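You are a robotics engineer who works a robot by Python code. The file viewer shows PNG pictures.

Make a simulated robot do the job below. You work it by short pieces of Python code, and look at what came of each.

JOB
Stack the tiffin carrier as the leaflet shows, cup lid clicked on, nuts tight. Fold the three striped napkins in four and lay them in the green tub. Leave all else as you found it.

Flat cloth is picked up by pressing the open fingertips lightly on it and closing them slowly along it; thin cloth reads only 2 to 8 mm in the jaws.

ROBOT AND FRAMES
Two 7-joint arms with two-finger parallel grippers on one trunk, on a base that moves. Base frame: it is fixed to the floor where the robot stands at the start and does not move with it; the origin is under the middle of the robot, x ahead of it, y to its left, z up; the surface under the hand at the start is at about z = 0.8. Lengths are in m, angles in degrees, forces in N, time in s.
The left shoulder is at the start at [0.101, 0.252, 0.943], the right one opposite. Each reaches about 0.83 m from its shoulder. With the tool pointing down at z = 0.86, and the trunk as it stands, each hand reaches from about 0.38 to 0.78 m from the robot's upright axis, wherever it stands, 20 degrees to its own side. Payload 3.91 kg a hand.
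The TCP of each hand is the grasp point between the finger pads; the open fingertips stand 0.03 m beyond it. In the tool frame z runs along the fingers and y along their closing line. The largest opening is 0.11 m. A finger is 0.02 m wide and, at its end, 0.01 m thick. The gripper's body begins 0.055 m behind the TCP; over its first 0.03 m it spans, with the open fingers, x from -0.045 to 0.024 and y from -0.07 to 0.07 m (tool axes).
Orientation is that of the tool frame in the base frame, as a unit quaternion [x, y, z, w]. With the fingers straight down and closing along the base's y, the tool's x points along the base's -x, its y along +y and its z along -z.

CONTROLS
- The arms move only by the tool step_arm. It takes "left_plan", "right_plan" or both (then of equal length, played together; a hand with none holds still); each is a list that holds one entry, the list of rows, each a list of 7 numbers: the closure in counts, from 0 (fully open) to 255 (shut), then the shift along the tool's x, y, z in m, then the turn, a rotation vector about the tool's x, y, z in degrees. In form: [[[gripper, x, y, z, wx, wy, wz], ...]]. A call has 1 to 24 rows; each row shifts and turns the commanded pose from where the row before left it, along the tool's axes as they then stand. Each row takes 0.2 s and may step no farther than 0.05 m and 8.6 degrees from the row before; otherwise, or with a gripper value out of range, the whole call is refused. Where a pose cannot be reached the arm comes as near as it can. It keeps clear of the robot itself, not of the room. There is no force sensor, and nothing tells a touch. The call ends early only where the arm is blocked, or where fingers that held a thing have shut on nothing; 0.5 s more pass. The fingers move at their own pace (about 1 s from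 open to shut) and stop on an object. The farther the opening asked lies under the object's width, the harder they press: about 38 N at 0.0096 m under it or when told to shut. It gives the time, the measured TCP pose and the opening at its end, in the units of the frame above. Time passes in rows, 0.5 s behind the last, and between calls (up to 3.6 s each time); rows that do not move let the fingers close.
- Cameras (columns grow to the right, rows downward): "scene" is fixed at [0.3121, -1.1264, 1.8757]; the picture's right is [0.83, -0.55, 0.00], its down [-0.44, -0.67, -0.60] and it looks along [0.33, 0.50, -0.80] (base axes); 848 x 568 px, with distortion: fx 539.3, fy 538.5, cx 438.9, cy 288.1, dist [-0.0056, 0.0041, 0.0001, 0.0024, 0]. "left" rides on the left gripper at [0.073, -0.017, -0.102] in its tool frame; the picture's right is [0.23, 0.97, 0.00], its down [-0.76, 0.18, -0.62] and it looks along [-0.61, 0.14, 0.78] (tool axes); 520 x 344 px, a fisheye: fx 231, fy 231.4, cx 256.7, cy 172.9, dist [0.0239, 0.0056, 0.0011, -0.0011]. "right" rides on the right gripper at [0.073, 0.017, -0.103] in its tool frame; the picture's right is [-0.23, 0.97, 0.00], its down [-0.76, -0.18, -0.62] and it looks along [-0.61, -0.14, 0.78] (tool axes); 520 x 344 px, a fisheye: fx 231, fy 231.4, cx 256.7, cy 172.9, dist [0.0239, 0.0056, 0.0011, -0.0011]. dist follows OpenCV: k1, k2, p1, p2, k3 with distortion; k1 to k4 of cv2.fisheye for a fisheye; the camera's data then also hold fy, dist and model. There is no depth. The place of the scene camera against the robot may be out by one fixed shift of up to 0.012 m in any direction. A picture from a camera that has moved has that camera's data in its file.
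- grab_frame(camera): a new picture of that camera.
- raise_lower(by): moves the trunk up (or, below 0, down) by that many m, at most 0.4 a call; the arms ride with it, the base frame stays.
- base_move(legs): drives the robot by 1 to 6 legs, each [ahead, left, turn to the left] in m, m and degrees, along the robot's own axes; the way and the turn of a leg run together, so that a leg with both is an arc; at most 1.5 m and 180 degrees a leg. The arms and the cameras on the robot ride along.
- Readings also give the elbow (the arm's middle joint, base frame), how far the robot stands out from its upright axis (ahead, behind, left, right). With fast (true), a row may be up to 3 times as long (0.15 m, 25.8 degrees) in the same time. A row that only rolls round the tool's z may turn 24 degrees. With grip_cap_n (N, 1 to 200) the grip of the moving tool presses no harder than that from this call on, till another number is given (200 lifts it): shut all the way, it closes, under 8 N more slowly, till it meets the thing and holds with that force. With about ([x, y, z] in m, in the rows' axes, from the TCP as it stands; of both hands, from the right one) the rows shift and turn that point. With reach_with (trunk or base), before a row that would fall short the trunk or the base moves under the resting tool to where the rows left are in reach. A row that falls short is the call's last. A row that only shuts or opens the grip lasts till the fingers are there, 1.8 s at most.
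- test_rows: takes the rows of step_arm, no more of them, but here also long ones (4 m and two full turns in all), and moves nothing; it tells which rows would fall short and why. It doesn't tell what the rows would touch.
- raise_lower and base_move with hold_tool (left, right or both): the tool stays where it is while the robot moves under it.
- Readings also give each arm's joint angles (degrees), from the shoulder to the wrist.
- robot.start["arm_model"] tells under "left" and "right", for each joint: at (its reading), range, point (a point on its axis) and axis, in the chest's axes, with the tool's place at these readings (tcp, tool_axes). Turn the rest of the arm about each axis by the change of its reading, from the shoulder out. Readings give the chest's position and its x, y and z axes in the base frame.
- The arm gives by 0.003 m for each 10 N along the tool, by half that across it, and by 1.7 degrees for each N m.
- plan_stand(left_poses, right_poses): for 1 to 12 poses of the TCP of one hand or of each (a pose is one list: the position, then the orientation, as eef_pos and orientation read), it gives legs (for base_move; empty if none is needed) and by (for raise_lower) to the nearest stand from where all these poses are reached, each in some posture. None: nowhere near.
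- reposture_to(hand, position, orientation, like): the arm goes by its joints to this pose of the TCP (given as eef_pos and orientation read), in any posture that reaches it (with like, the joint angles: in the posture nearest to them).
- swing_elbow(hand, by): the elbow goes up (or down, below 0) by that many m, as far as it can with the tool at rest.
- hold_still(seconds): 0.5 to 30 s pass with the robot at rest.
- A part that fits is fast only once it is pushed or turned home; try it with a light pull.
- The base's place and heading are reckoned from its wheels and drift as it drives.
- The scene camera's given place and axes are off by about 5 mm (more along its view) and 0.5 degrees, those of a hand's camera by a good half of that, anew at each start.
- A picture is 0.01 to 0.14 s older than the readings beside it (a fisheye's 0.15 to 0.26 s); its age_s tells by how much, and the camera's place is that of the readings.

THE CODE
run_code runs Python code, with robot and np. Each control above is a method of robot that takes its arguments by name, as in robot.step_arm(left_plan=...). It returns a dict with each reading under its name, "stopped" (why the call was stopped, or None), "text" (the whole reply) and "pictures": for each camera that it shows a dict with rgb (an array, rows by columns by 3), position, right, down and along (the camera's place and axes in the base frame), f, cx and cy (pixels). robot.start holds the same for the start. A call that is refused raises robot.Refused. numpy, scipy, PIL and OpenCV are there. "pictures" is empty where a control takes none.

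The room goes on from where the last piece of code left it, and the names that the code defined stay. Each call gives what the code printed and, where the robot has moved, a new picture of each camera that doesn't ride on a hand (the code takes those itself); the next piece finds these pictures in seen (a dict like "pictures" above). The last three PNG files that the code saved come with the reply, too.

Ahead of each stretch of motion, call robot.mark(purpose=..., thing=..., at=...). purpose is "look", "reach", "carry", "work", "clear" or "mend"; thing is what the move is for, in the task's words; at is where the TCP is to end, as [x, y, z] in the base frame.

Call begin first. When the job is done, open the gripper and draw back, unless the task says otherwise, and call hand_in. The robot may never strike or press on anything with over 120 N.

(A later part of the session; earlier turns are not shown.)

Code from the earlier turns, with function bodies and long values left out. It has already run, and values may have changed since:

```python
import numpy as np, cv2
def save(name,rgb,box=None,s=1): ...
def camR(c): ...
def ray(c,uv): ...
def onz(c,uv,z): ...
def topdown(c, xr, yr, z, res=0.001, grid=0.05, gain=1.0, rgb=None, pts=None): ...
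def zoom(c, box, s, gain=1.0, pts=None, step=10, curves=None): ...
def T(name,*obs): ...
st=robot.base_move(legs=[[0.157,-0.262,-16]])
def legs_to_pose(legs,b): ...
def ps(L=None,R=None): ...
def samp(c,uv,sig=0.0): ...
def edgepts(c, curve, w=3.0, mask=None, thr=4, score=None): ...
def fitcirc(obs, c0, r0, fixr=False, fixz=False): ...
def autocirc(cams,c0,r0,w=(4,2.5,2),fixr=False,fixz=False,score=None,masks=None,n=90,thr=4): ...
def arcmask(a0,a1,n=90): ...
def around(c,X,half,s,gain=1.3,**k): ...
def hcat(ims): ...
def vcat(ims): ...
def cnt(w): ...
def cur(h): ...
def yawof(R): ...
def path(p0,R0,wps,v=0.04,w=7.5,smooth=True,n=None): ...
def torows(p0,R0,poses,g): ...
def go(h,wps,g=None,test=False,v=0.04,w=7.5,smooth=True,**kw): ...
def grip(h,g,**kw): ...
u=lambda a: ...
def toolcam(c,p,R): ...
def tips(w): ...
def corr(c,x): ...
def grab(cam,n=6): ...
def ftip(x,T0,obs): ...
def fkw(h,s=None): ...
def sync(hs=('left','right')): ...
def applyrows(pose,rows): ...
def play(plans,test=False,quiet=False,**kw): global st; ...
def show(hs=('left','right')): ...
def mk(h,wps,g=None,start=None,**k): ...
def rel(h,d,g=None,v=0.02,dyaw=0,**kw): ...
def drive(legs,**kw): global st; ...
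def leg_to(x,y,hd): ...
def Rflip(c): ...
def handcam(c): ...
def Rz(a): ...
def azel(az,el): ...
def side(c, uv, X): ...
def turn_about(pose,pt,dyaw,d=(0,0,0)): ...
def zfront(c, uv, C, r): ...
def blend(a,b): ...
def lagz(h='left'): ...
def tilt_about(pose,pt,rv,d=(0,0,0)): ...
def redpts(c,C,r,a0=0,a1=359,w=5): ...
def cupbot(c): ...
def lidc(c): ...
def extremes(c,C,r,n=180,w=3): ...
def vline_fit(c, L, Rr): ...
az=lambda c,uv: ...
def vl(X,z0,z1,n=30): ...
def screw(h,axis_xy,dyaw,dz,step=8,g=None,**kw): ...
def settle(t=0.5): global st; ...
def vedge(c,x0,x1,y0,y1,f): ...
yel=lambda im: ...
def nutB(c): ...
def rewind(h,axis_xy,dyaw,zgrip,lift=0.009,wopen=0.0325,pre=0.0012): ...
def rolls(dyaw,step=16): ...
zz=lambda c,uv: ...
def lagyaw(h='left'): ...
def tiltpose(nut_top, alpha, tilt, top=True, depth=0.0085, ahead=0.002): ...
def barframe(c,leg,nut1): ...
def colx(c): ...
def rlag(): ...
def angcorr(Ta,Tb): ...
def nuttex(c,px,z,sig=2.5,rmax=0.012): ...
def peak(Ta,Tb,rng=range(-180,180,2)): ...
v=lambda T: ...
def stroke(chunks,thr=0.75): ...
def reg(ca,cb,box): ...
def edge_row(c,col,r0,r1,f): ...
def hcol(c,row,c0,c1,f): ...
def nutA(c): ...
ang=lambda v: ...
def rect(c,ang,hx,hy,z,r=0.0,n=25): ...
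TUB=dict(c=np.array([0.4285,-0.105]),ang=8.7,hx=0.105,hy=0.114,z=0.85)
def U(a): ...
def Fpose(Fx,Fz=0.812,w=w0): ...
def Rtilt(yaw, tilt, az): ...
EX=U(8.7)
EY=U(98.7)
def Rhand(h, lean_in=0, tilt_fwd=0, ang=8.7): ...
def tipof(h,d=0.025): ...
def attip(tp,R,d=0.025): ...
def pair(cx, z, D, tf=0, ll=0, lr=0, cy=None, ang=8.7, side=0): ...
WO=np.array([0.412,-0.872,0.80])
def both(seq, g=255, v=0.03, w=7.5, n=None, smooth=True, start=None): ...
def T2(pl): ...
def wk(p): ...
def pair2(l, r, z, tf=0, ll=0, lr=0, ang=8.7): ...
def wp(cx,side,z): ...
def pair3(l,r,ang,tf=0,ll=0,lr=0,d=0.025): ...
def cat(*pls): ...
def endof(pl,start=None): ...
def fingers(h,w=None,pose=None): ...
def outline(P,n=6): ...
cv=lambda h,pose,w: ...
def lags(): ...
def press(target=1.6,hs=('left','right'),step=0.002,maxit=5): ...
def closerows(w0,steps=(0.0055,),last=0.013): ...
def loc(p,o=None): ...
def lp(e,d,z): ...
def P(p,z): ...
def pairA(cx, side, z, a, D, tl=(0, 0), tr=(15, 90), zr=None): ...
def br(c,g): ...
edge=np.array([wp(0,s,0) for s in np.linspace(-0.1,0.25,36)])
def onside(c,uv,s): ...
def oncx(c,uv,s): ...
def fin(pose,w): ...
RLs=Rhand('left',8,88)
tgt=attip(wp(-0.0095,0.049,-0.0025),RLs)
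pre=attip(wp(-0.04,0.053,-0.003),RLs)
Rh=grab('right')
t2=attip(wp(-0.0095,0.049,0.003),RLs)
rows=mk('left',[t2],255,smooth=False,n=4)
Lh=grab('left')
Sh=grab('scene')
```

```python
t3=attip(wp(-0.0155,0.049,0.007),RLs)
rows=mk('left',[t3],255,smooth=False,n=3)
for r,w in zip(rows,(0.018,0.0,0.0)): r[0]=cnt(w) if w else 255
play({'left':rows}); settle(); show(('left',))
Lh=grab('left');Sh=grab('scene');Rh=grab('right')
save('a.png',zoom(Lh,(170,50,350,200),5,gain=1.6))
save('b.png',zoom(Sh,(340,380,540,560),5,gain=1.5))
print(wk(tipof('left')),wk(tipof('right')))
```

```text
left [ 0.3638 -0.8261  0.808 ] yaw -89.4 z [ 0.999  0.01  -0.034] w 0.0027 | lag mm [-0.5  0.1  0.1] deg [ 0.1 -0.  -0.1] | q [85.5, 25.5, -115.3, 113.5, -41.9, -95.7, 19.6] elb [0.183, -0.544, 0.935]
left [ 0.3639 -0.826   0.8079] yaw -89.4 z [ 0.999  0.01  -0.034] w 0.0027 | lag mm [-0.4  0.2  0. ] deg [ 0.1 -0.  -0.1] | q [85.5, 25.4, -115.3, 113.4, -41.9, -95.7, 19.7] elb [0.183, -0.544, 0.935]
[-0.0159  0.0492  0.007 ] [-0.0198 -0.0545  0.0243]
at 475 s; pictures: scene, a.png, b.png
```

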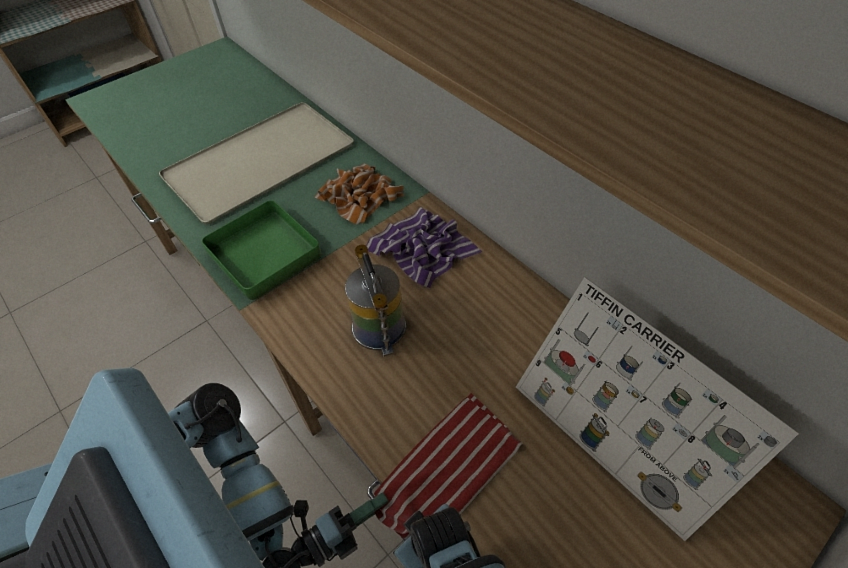

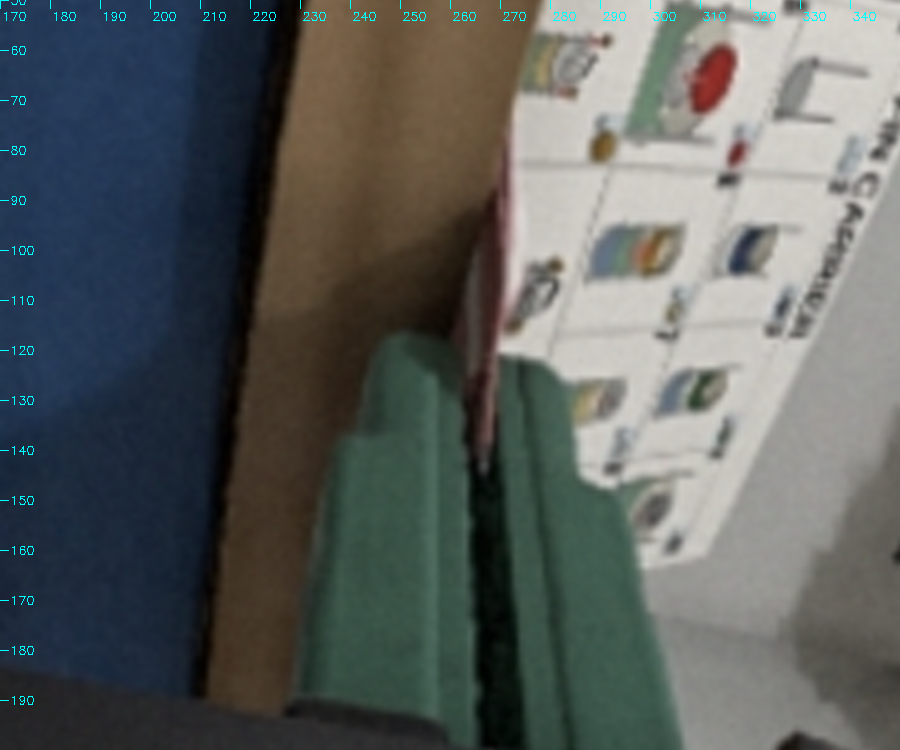

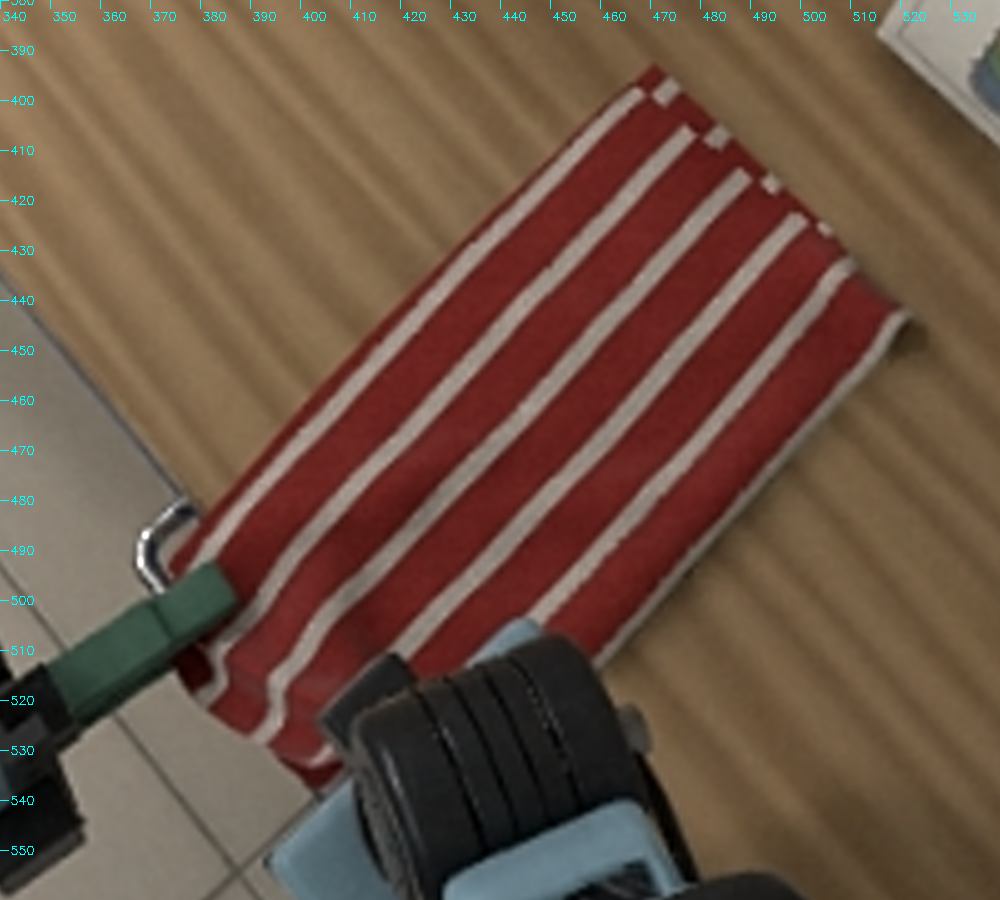

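```python
def pq(cx,side,z,D,tl,tr,ll=8,lr=8,dzr=0.0,o=None,ang=8.7):
    o=WO if o is None else o
    e=U(ang); n=U(ang+90)
    m=o+cx*e+side*n+np.array([0,0,z])
    return {'left':attip(m+n*D/2,Rhand('left',ll,tl,ang)),'right':attip(m-n*D/2+[0,0,dzr],Rhand('right',lr,tr,ang))}
sq=[pq(-0.012,-0.002,0.06,0.108,72,5,8,13,0.008),
    pq(0.005,0,0.16,0.112,42,10,8,10),
    pq(0.015,0,0.27,0.114,20,12),
    pq(0.0,0,0.37,0.114,12,12)]
pl=both(sq,v=0.035)
print(len(pl['left']))
ok=T2(pl)
```

```text
15
15 rows: every row is in reach
at 475 s; pictures: scene
```

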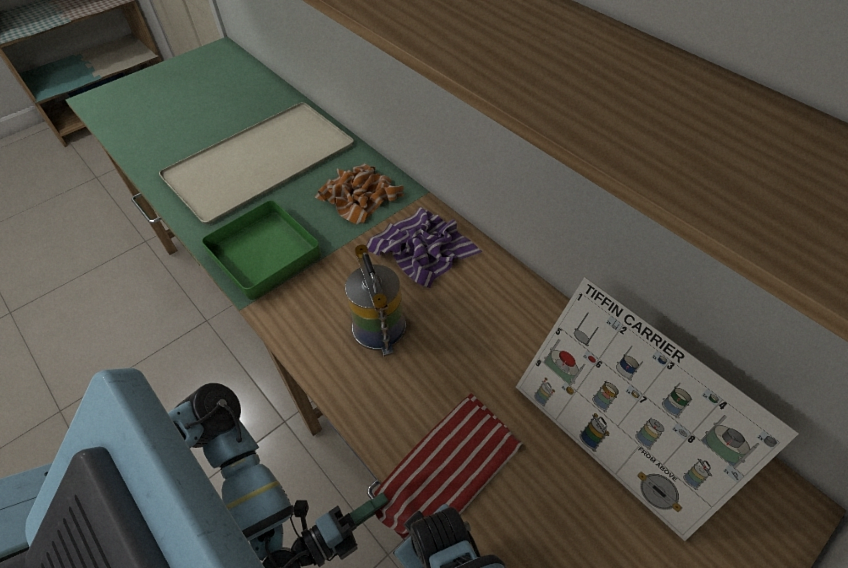

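```python
robot.mark(purpose='carry',thing='red striped napkin, to the green tub',at=list(map(float,sq[-1]['left'][0])))
play(pl); settle(1.0); show()
Lh=grab('left');Sh=grab('scene');Rh=grab('right')
save('a.png',hcat([br(Lh,1.4),br(Rh,1.4)]))
```

```text
left [ 0.3977 -0.8134  1.1943] yaw -83.2 z [ 0.229 -0.108 -0.967] w 0.0023 | lag mm [-0.1 -0.4  0.1] deg [-0.1 -0.3 -0.2] | q [140.3, 23.8, -73.3, 90.1, 101.9, -102.9, -18.7] elb [0.22, -0.55, 1.242]
right [ 0.416  -0.932   1.1951] yaw 100.5 z [ 0.181  0.174 -0.968] w 0.0019 | lag mm [-0.1  0.6  0.9] deg [0.3 0.1 0.1] | q [153.6, 20.2, -92.6, 85.8, 115.0, -89.1, -25.0] elb [0.282, -1.247, 1.3009]
left [ 0.3976 -0.8138  1.1944] yaw -83.2 z [ 0.231 -0.107 -0.967] w 0.0023 | lag mm [-0.2 -0.8  0.2] deg [ 0.  -0.4 -0.2] | q [140.3, 23.7, -73.3, 90.1, 101.8, -102.9, -18.6] elb [0.2199, -0.551, 1.242]
right [ 0.4159 -0.9325  1.1946] yaw 100.5 z [ 0.181  0.174 -0.968] w 0.0019 | lag mm [-0.2  0.1  0.4] deg [0.3 0.1 0.1] | q [153.6, 20.3, -92.6, 85.8, 115.0, -89.1, -24.9] elb [0.282, -1.247, 1.3009]
at 479 s; pictures: scene, a.png
```

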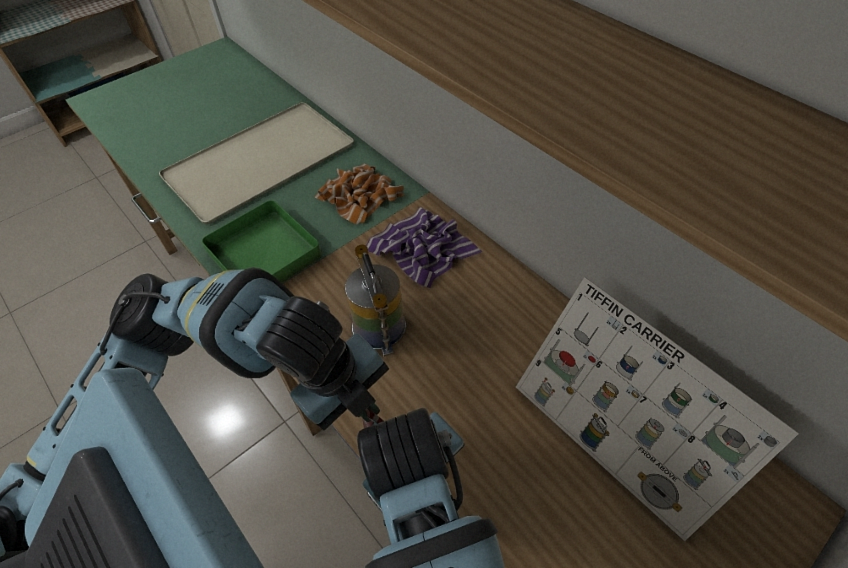

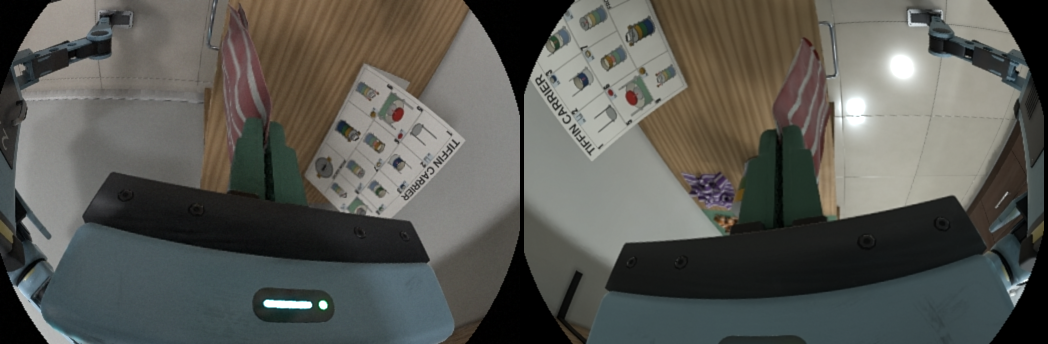

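```python
print(TUB)
lg=leg_to(-0.144,-0.221,8.7); print(lg)
robot.mark(purpose='carry',thing='red striped napkin, to the green tub',at=[0.35,-0.07,1.19])
drive([lg]); settle(1.5); sync(); show()
print(st['robot x, y, heading'])
Lh=grab('left');Sh=grab('scene');Rh=grab('right')
save('a.png',hcat([br(Lh,1.4),br(Rh,1.4)]))
```

```text
{'c': array([ 0.4285, -0.105 ]), 'ang': 8.7, 'hx': 0.105, 'hy': 0.114, 'z': 0.85}
[0.04820659108009997, 0.7310233840727058, 1.3999999999999995]
[-0.1425, -0.2164, 7.7] None
left [ 0.3456 -0.0763  1.1941] yaw -82.7 z [ 0.227 -0.102 -0.969] w 0.0023 | lag mm [0. 0. 0.] deg [0. 0. 0.] | q [140.3, 23.4, -73.4, 89.7, 102.0, -103.2, -18.7] elb [0.1662, 0.184, 1.2422]
right [ 0.3644 -0.194   1.1944] yaw 100.9 z [ 0.18   0.175 -0.968] w 0.0019 | lag mm [0. 0. 0.] deg [0. 0. 0.] | q [153.6, 20.2, -92.6, 85.8, 115.0, -89.1, -24.9] elb [0.233, -0.5099, 1.301]
[-0.1426, -0.2164, 7.7]
at 488 s; pictures: scene, a.png
```

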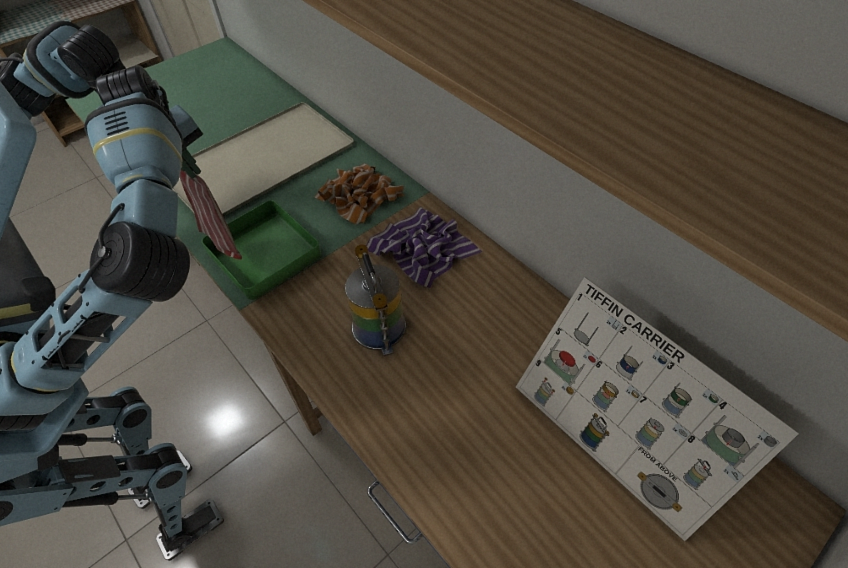

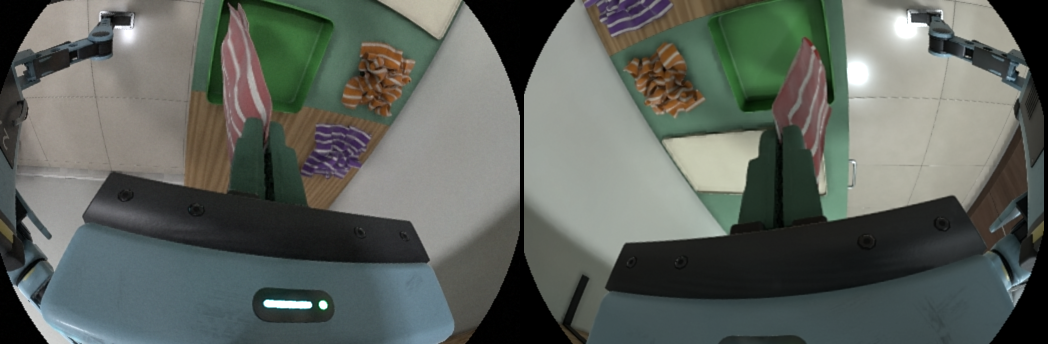

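```python
def rim(c,ang=8.7,hx=0.105,hy=0.114,z=0.85,n=14):
    e=U(ang);nn=U(ang+90); c=np.array([c[0],c[1],z])
    q=[c+sx*hx*e+sy*hy*nn for sx,sy in((1,1),(1,-1),(-1,-1),(-1,1),(1,1))]
    return np.concatenate([np.linspace(q[i],q[i+1],n) for i in range(4)])
save('a.png',hcat([topdown(Lh,(0.27,0.60),(-0.28,0.05),0.85,res=0.0006,gain=1.5,pts=rim((0.4285,-0.118))),topdown(Rh,(0.27,0.60),(-0.28,0.05),0.85,res=0.0006,gain=1.5,pts=rim((0.4285,-0.118)))]))
save('b.png',hcat([zoom(Lh,(200,0,300,170),4,gain=1.5),zoom(Rh,(230,10,330,180),4,gain=1.5),zoom(Sh,(165,140,265,310),4,gain=1.5)]))
```

```text
at 488 s; pictures: a.png, b.png
```

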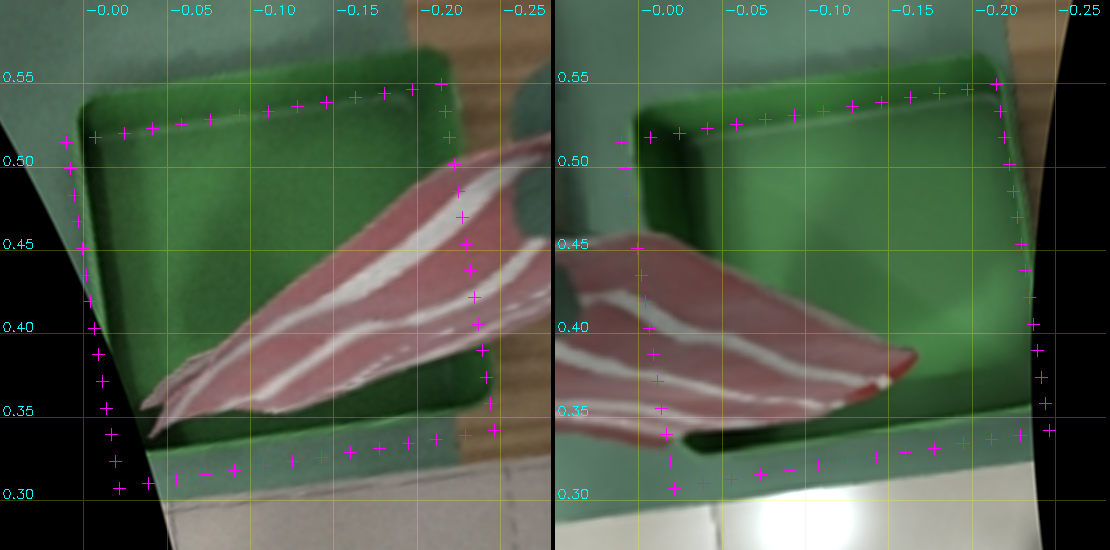

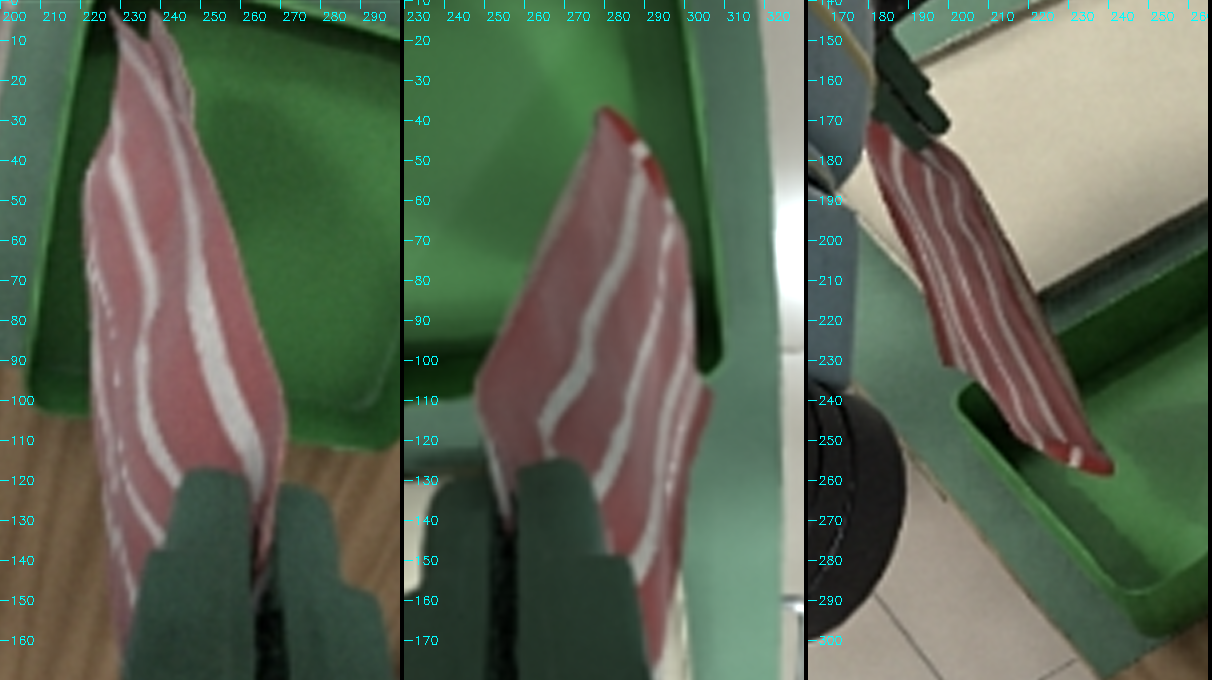

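```python
TO=np.array([0.449,-0.120,0.80])
def tk(p): d=np.array(p)-TO; return np.array([d@EX,d@EY,d[2]]).round(4)
def pt(cx,z,tf,D=0.114,side=-0.006,**k): return pq(cx,side,z,D,tf,tf,o=TO,**k)
print(tk(tipof('left')),tk(tipof('right')))
sq=[pt(-0.072,0.345,12),pt(-0.068,0.30,12),pt(-0.015,0.245,15),pt(0.055,0.19,18),pt(0.11,0.155,20)]
sq[0]['v']=0.015; sq[1]['v']=0.02
pl=both(sq,v=0.025)
print(len(pl['left']))
robot.mark(purpose='work',thing='red striped napkin, second fold inside the green tub',at=list(map(float,sq[-1]['left'][0])))
if T2(pl):
    play(pl); settle(0.7); show()
Lh=grab('left');Sh=grab('scene');Rh=grab('right')
save('a.png',hcat([br(Lh,1.5),br(Rh,1.5)]))
save('b.png',zoom(Sh,(180,150,340,310),5,gain=1.5))
```

```text
[-0.0904  0.0555  0.3699] [-0.0897 -0.0567  0.3702]
16
16 rows: every row is in reach
left [ 0.5407 -0.0516  0.9779] yaw -84.1 z [ 0.354 -0.086 -0.931] w 0.0023 | lag mm [-0.4 -0.8 -0.4] deg [ 0.   0.1 -0.1] | q [119.8, 13.0, -84.6, 58.6, 79.3, -76.0, -44.1] elb [0.2142, 0.13, 1.126]
right [ 0.5586 -0.1695  0.9781] yaw 101.6 z [ 0.308  0.196 -0.931] w 0.0019 | lag mm [-0.8  0.9 -0.2] deg [0.4 0.3 0.2] | q [127.6, 7.9, -101.5, 53.7, 95.6, -67.2, -46.2] elb [0.2889, -0.4312, 1.1632]
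left [ 0.5406 -0.0518  0.9779] yaw -84.1 z [ 0.354 -0.086 -0.931] w 0.0023 | lag mm [-0.5 -1.  -0.4] deg [ 0.   0.1 -0.1] | q [119.8, 13.0, -84.7, 58.7, 79.2, -76.0, -44.1] elb [0.2142, 0.13, 1.126]
right [ 0.5586 -0.1696  0.9779] yaw 101.6 z [ 0.308  0.196 -0.931] w 0.0019 | lag mm [-0.8  0.8 -0.4] deg [0.4 0.3 0.2] | q [127.6, 7.9, -101.5, 53.8, 95.6, -67.2, -46.2] elb [0.2889, -0.4312, 1.1632]
at 493 s; pictures: scene, a.png, b.png
```

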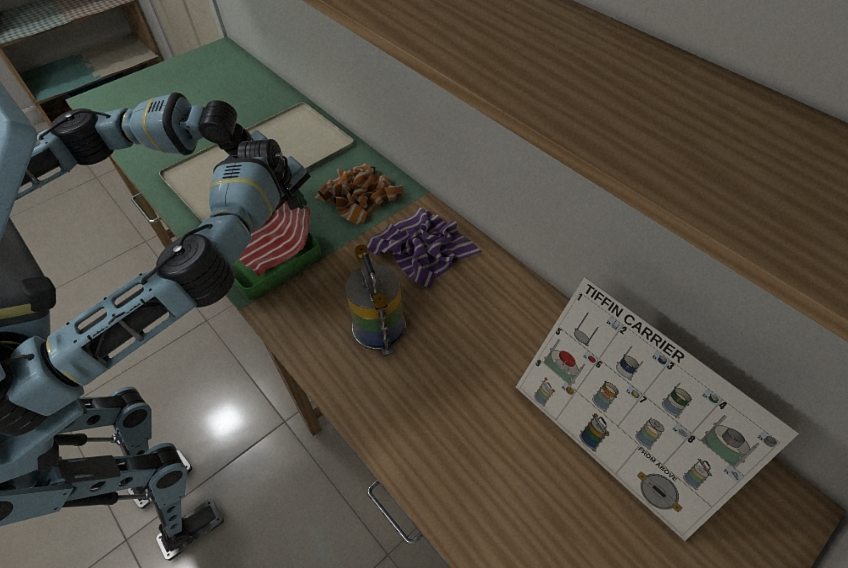

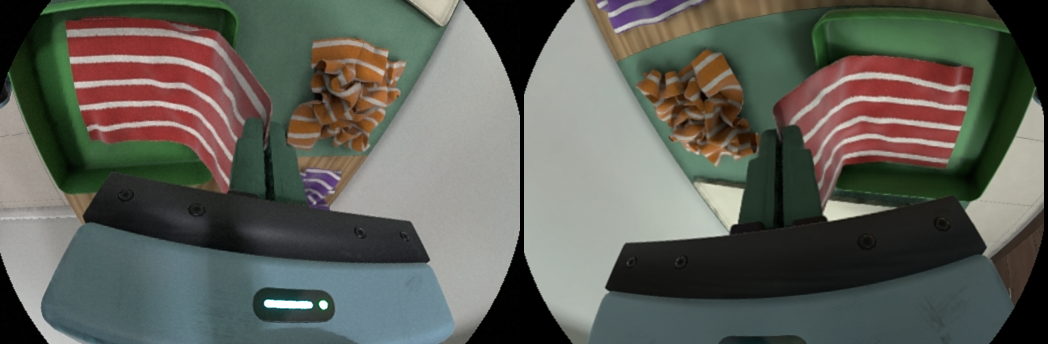

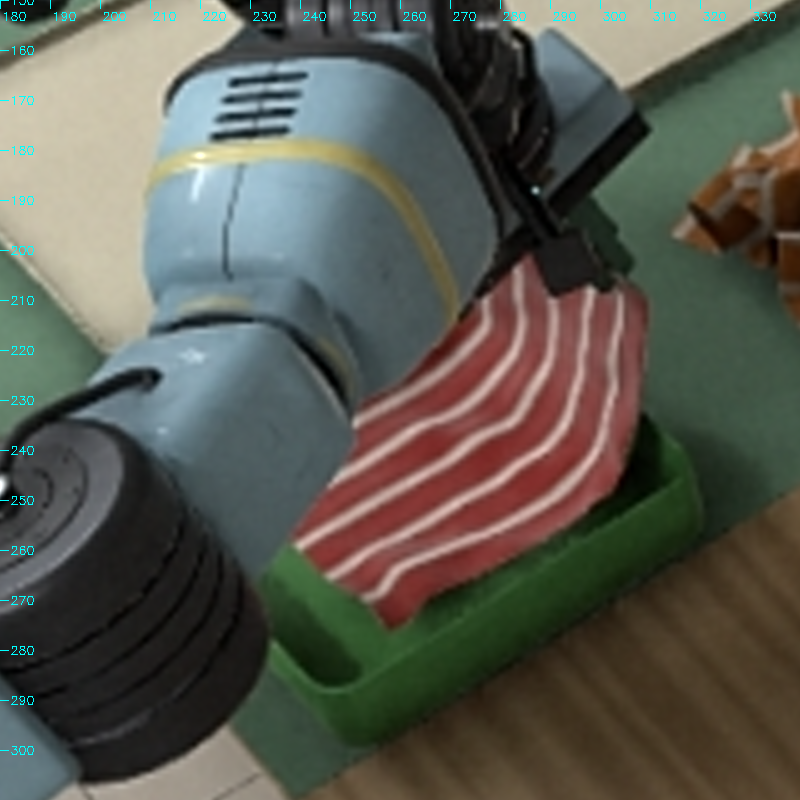

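```python
save('a.png',hcat([zoom(Lh,(50,5,170,160),4,gain=1.5),zoom(Rh,(350,35,470,190),4,gain=1.5)]))
save('b.png',hcat([topdown(Lh,(0.30,0.60),(-0.27,0.03),0.805,res=0.0006,gain=1.5),topdown(Rh,(0.30,0.60),(-0.27,0.03),0.805,res=0.0006,gain=1.5)]))
```

```text
at 493 s; pictures: a.png, b.png
```

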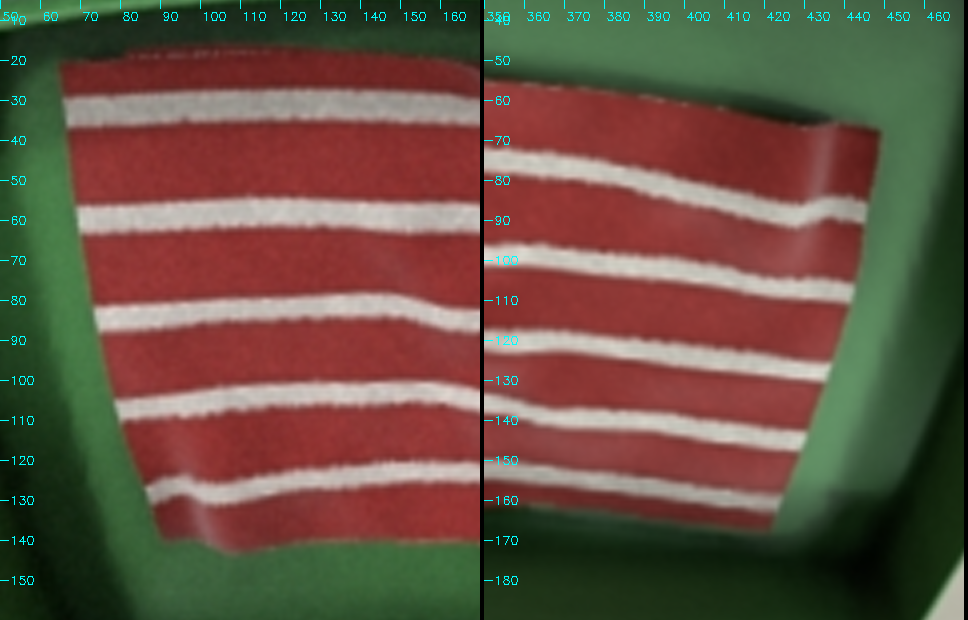

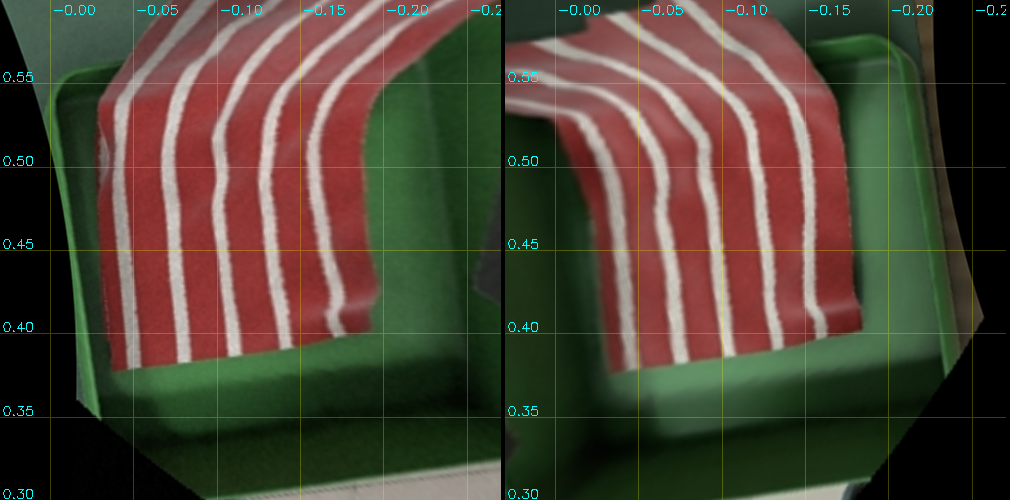

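```python
H1=T('hem L',(Lh,(64.5,20)),(Rh,(422,168.5))); H2=T('hem R',(Lh,(90,140)),(Rh,(449,67))); print(tk(H1),tk(H2))
sq=[pt(0.055,0.14,23,side=0.002),pt(0.003,0.10,28,side=0.008),pt(-0.026,0.062,33,side=0.010),pt(-0.037,0.036,35,side=0.010)]
sq[-1]['v']=0.014
pl=both(sq,v=0.022)
robot.mark(purpose='work',thing='red striped napkin, second fold inside the green tub',at=list(map(float,sq[-1]['left'][0])))
if T2(pl):
    play(pl); settle(0.5); show()
Lh=grab('left');Sh=grab('scene');Rh=grab('right')
save('a.png',hcat([br(Lh,1.6),br(Rh,1.6)]))
save('b.png',zoom(Sh,(180,150,340,310),5,gain=1.5))
```

```text
hem L [ 0.3779 -0.0357  0.8091] [array([-0.7,  0.2]), array([-0.5, -0.2])]
hem R [ 0.4042 -0.1868  0.8109] [array([ 1. , -0.4]), array([1.3, 0.4])]
[-0.0576  0.0941  0.0091] [-0.0544 -0.0593  0.0109]
13 rows: every row is in reach
left [ 0.3868 -0.0586  0.8568] yaw -86.0 z [ 0.581 -0.054 -0.812] w 0.0023 | lag mm [-0.9 -0.5  0.5] deg [-0.1  0.1 -0.1] | q [108.6, 32.8, -96.9, 112.0, 42.6, -70.5, -2.2] elb [0.16, 0.233, 1.0609]
right [ 0.4049 -0.177   0.8559] yaw 103.2 z [ 0.537  0.224 -0.813] w 0.0019 | lag mm [-1.1  0.6 -0.4] deg [ 0.1  0.3 -0.1] | q [126.6, 18.5, -117.9, 106.4, 50.0, -57.9, 12.9] elb [0.2901, -0.496, 1.1468]
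left [ 0.3873 -0.0584  0.856 ] yaw -86.0 z [ 0.581 -0.054 -0.812] w 0.0023 | lag mm [-0.4 -0.3 -0.3] deg [-0.1  0.1 -0.1] | q [108.6, 32.8, -96.9, 111.9, 42.5, -70.4, -2.2] elb [0.16, 0.2328, 1.0599]
right [ 0.4049 -0.1769  0.8559] yaw 103.1 z [ 0.537  0.221 -0.814] w 0.0019 | lag mm [-1.1  0.7 -0.4] deg [-0.   0.3 -0.2] | q [126.6, 18.5, -117.9, 106.4, 50.0, -57.9, 12.9] elb [0.2901, -0.496, 1.1468]
at 496 s; pictures: scene, a.png, b.png
```

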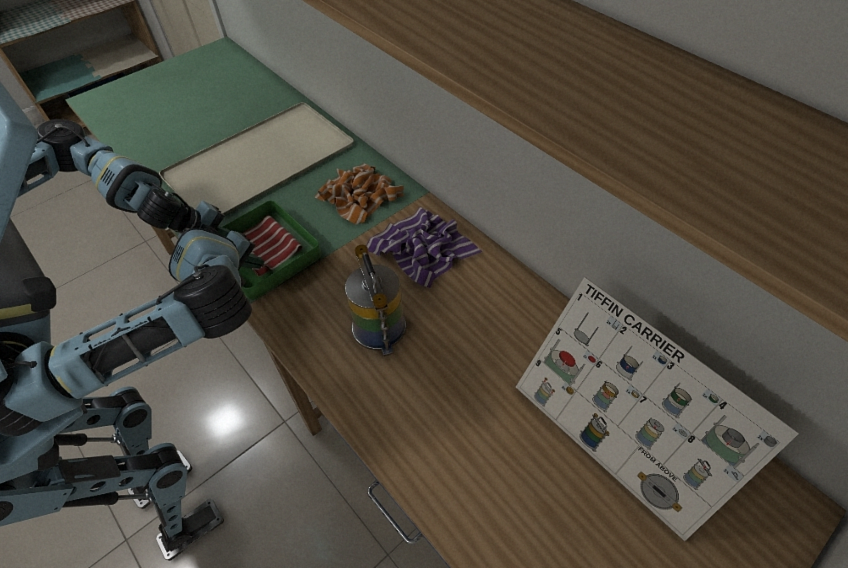

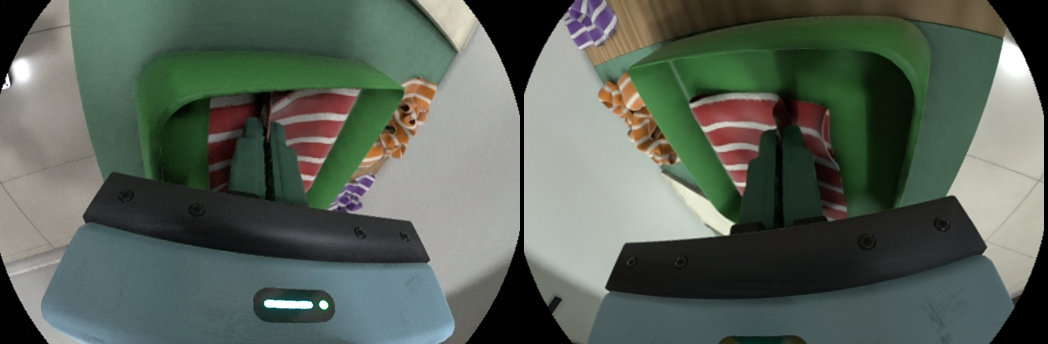

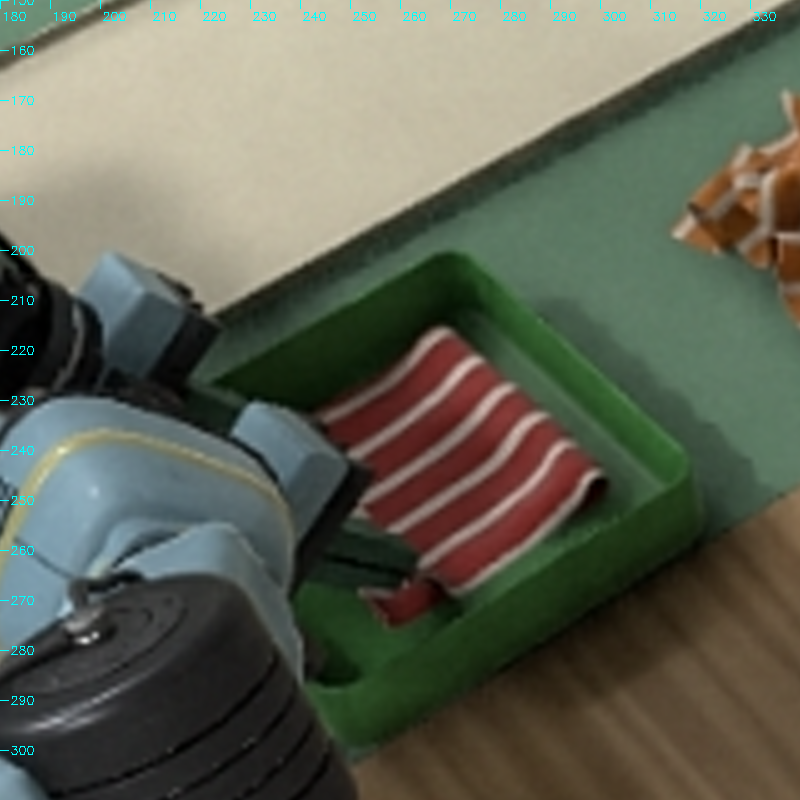

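```python
a=onz(Sh,(257.5,275.5),0.806); b=onz(Sh,(301.5,247),0.816); c=onz(Sh,(268.5,215.5),0.82)
print(tk(a),tk(b),tk(c),(b-a)@EX)
F=T('fold R',(Rh,(166,103)),(Sh,(301.5,247)));print(tk(F))
print(tk(onz(Rh,(166,103),0.82)),tk(onz(Lh,(361,90),0.82)),tk(onz(Rh,(303,107),0.81)),tk(onz(Lh,(209,130),0.81)))
save('a.png',hcat([zoom(Lh,(190,70,380,220),3,gain=1.8),zoom(Rh,(150,70,340,220),3,gain=1.8)]))
```

```text
[-0.0597 -0.0368  0.006 ] [ 0.0735 -0.0395  0.016 ] [0.0689 0.1149 0.02  ] 0.1331420319082071
fold R [ 0.5253 -0.1645  0.8258] [array([-1.1,  6.1]), array([1.1, 1.9])]
[ 0.0687 -0.0556  0.0258]
[ 0.0725 -0.058   0.02  ] [0.088  0.0871 0.02  ] [-0.057  -0.0618  0.01  ] [-0.0624  0.0585  0.01  ]
at 496 s; pictures: a.png
```

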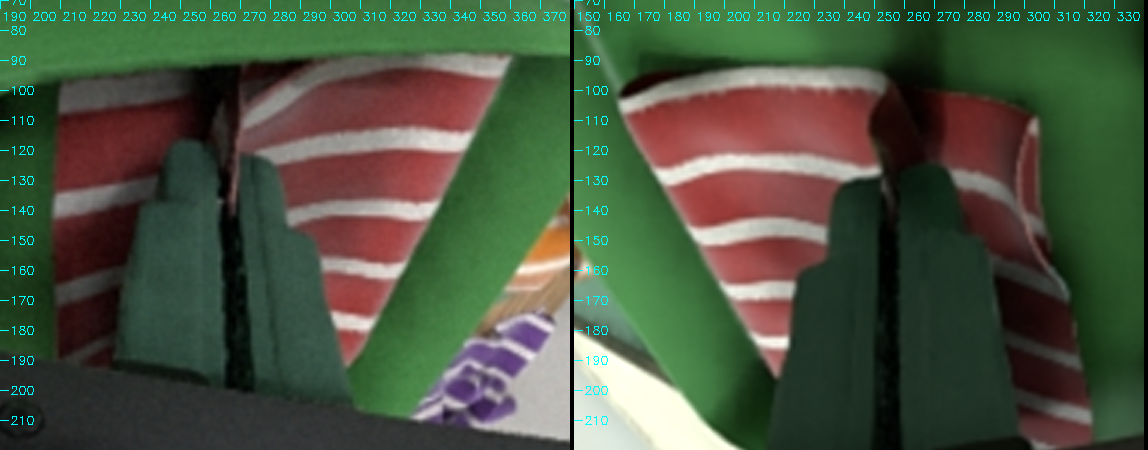

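```python
def ont(c,uv,s):
    o=np.array(c['position']); d=ray(c,uv); d=d[1] if isinstance(d,tuple) else d
    t=(s-(o-TO)@EY)/(d@EY); return tk(o+t*d)
print('cam',tk(Rh['position']),tk(tipof('right')),tk(tipof('left')))
for s in (-0.055,-0.06):
    print(s,[ont(Rh,uv,s)[[0,2]].round(3).tolist() for uv in ((254,128),(252,112),(250,97),(230,95),(210,96),(185,100),(166,104),(170,96),(200,91),(270,100),(302,107))])
save('a.png',zoom(Sh,(240,205,315,285),11,gain=1.6))
save('b.png',zoom(Rh,(150,75,330,190),6,gain=2.2))
```

```text
cam [-0.1122 -0.1347  0.1149] [-0.0381 -0.0462  0.0356] [-0.0375  0.0667  0.0357]
-0.055 [[-0.032, 0.029], [-0.021, 0.014], [-0.007, -0.004], [0.014, -0.004], [0.033, 0.0], [0.058, 0.009], [0.078, 0.018], [0.088, 0.004], [0.053, -0.007], [-0.025, -0.003], [-0.051, 0.0]]
-0.06 [[-0.037, 0.035], [-0.026, 0.02], [-0.013, 0.004], [0.006, 0.004], [0.024, 0.007], [0.047, 0.016], [0.066, 0.024], [0.076, 0.011], [0.043, 0.001], [-0.03, 0.005], [-0.055, 0.008]]
at 496 s; pictures: a.png, b.png
```

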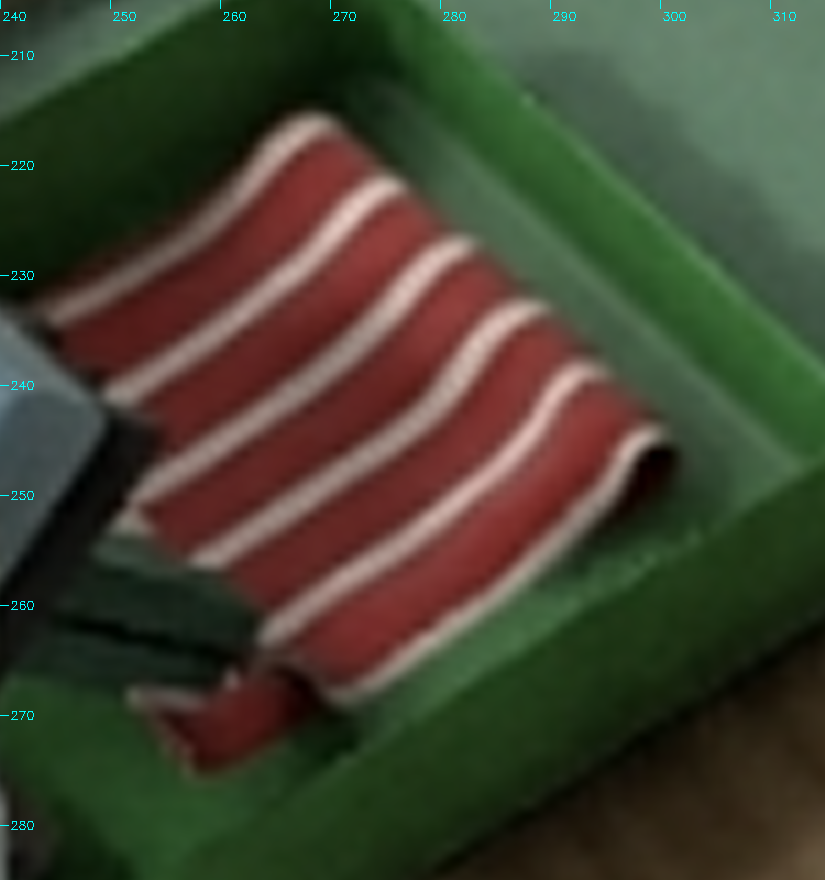

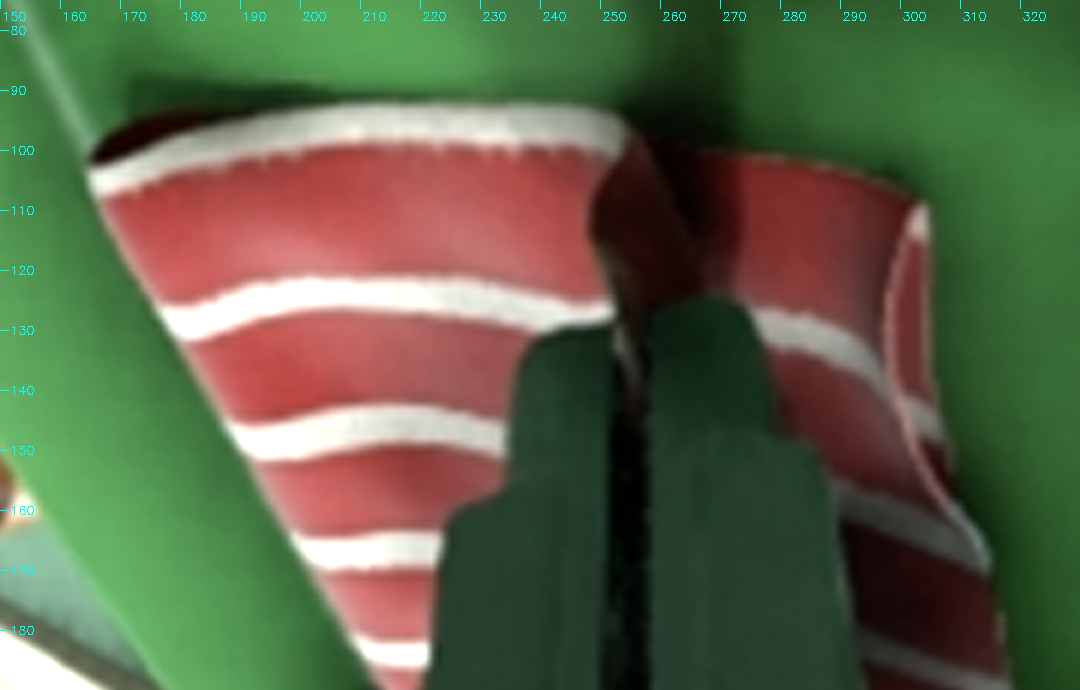

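```python
s0=pt(-0.035,0.037,35,side=0.010); s0['v']=0.001
p1=both([s0],g=cnt(0.02),smooth=False,n=3)
sq=[pt(-0.045,0.07,33,side=0.010,D=0.118),pt(-0.04,0.13,28,side=0.010,D=0.14),pt(0.02,0.19,20,side=0.02,D=0.17)]
sq[0]['v']=0.015
p2=both(sq,g=cnt(0.02),v=0.035,start=endof(p1))
pl=cat(p1,p2)
robot.mark(purpose='clear',thing='red striped napkin',at=list(map(float,sq[-1]['left'][0])))
if T2(pl):
    play(pl); settle(0.5); show()
Lh=grab('left');Sh=grab('scene');Rh=grab('right')
save('a.png',hcat([br(Lh,1.5),br(Rh,1.5)]))
save('b.png',hcat([topdown(Lh,(0.30,0.60),(-0.27,0.03),0.812,res=0.0006,gain=1.5),topdown(Rh,(0.30,0.60),(-0.27,0.03),0.812,res=0.0006,gain=1.5)]))
```

```text
12 rows: every row is in reach
left [ 0.4431 -0.0107  1.0137] yaw -84.0 z [ 0.352 -0.087 -0.932] w 0.0205 | lag mm [-0.9  0.3  0.4] deg [-0.1  0.2  0. ] | q [123.1, 31.7, -84.2, 91.1, 81.1, -81.3, -30.3] elb [0.1669, 0.2279, 1.145]
right [ 0.4703 -0.1852  1.0132] yaw 101.6 z [ 0.309  0.192 -0.931] w 0.0201 | lag mm [-0.5  0.7 -0.1] deg [0.2 0.2 0.2] | q [137.1, 19.0, -104.9, 84.0, 94.6, -67.1, -27.4] elb [0.276, -0.4979, 1.2141]
left [ 0.4432 -0.011   1.0136] yaw -84.0 z [ 0.354 -0.089 -0.931] w 0.0205 | lag mm [-0.8  0.   0.3] deg [-0.2  0.1  0. ] | q [123.1, 31.7, -84.3, 91.2, 81.0, -81.3, -30.2] elb [0.1669, 0.2279, 1.145]
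right [ 0.4706 -0.1857  1.0131] yaw 101.4 z [ 0.312  0.192 -0.93 ] w 0.0201 | lag mm [-0.2  0.2 -0.2] deg [0.2 0.1 0. ] | q [137.1, 19.1, -104.9, 84.0, 94.5, -67.1, -27.3] elb [0.276, -0.4979, 1.2141]
at 500 s; pictures: scene, a.png, b.png
```

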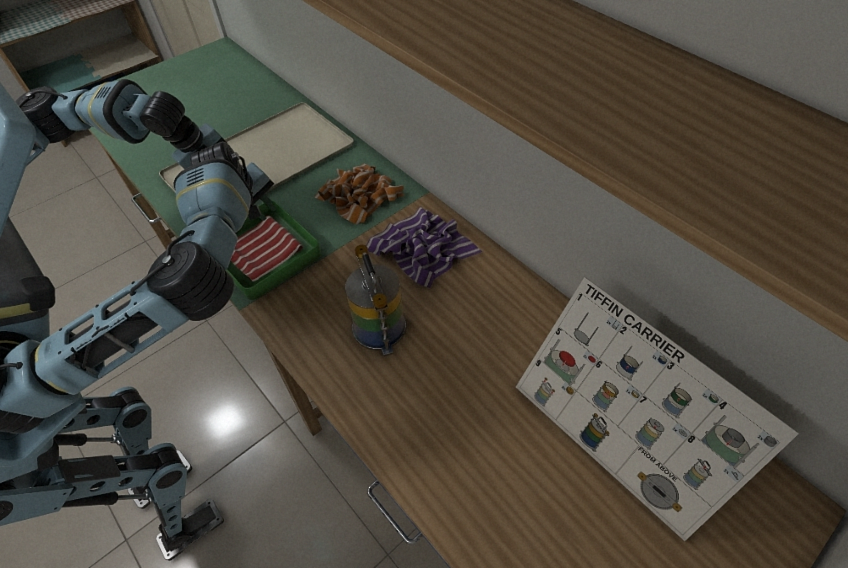

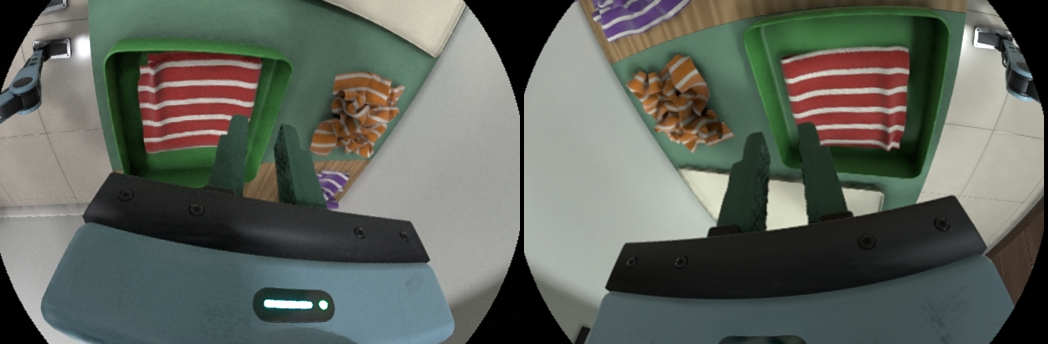

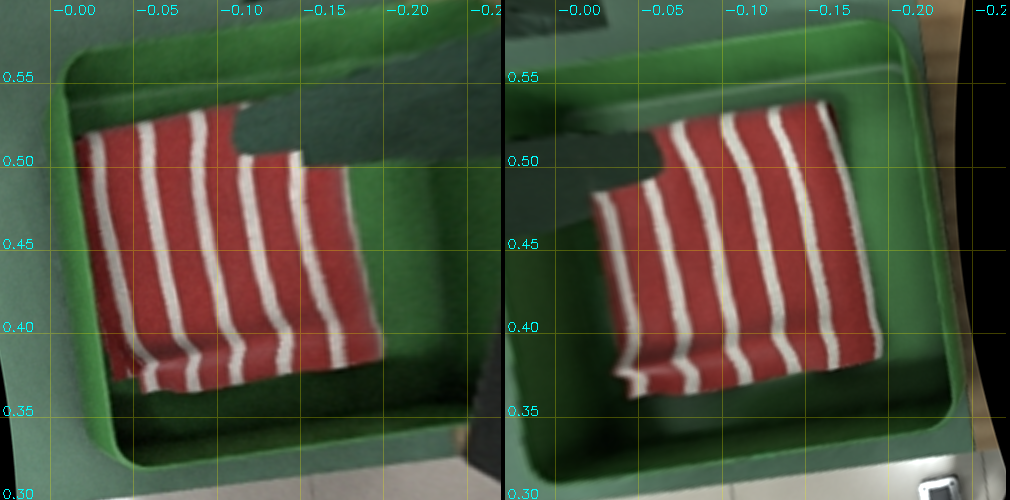

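```python
save('a.png',hcat([zoom(Lh,(300,60,420,170),5,gain=1.5),zoom(Rh,(95,45,215,155),5,gain=1.5)]))
save('b.png',zoom(Sh,(305,155,415,235),9,gain=1.5))
save('c.png',hcat([topdown(Lh,(0.62,0.92),(-0.20,0.10),0.81,res=0.0006,gain=1.5),topdown(Rh,(0.62,0.92),(-0.20,0.10),0.81,res=0.0006,gain=1.5),topdown(Sh,(0.60,0.90),(-0.185,0.115),0.805,res=0.0006,gain=1.5)]))
```

```text
at 500 s; pictures: a.png, b.png, c.png
```

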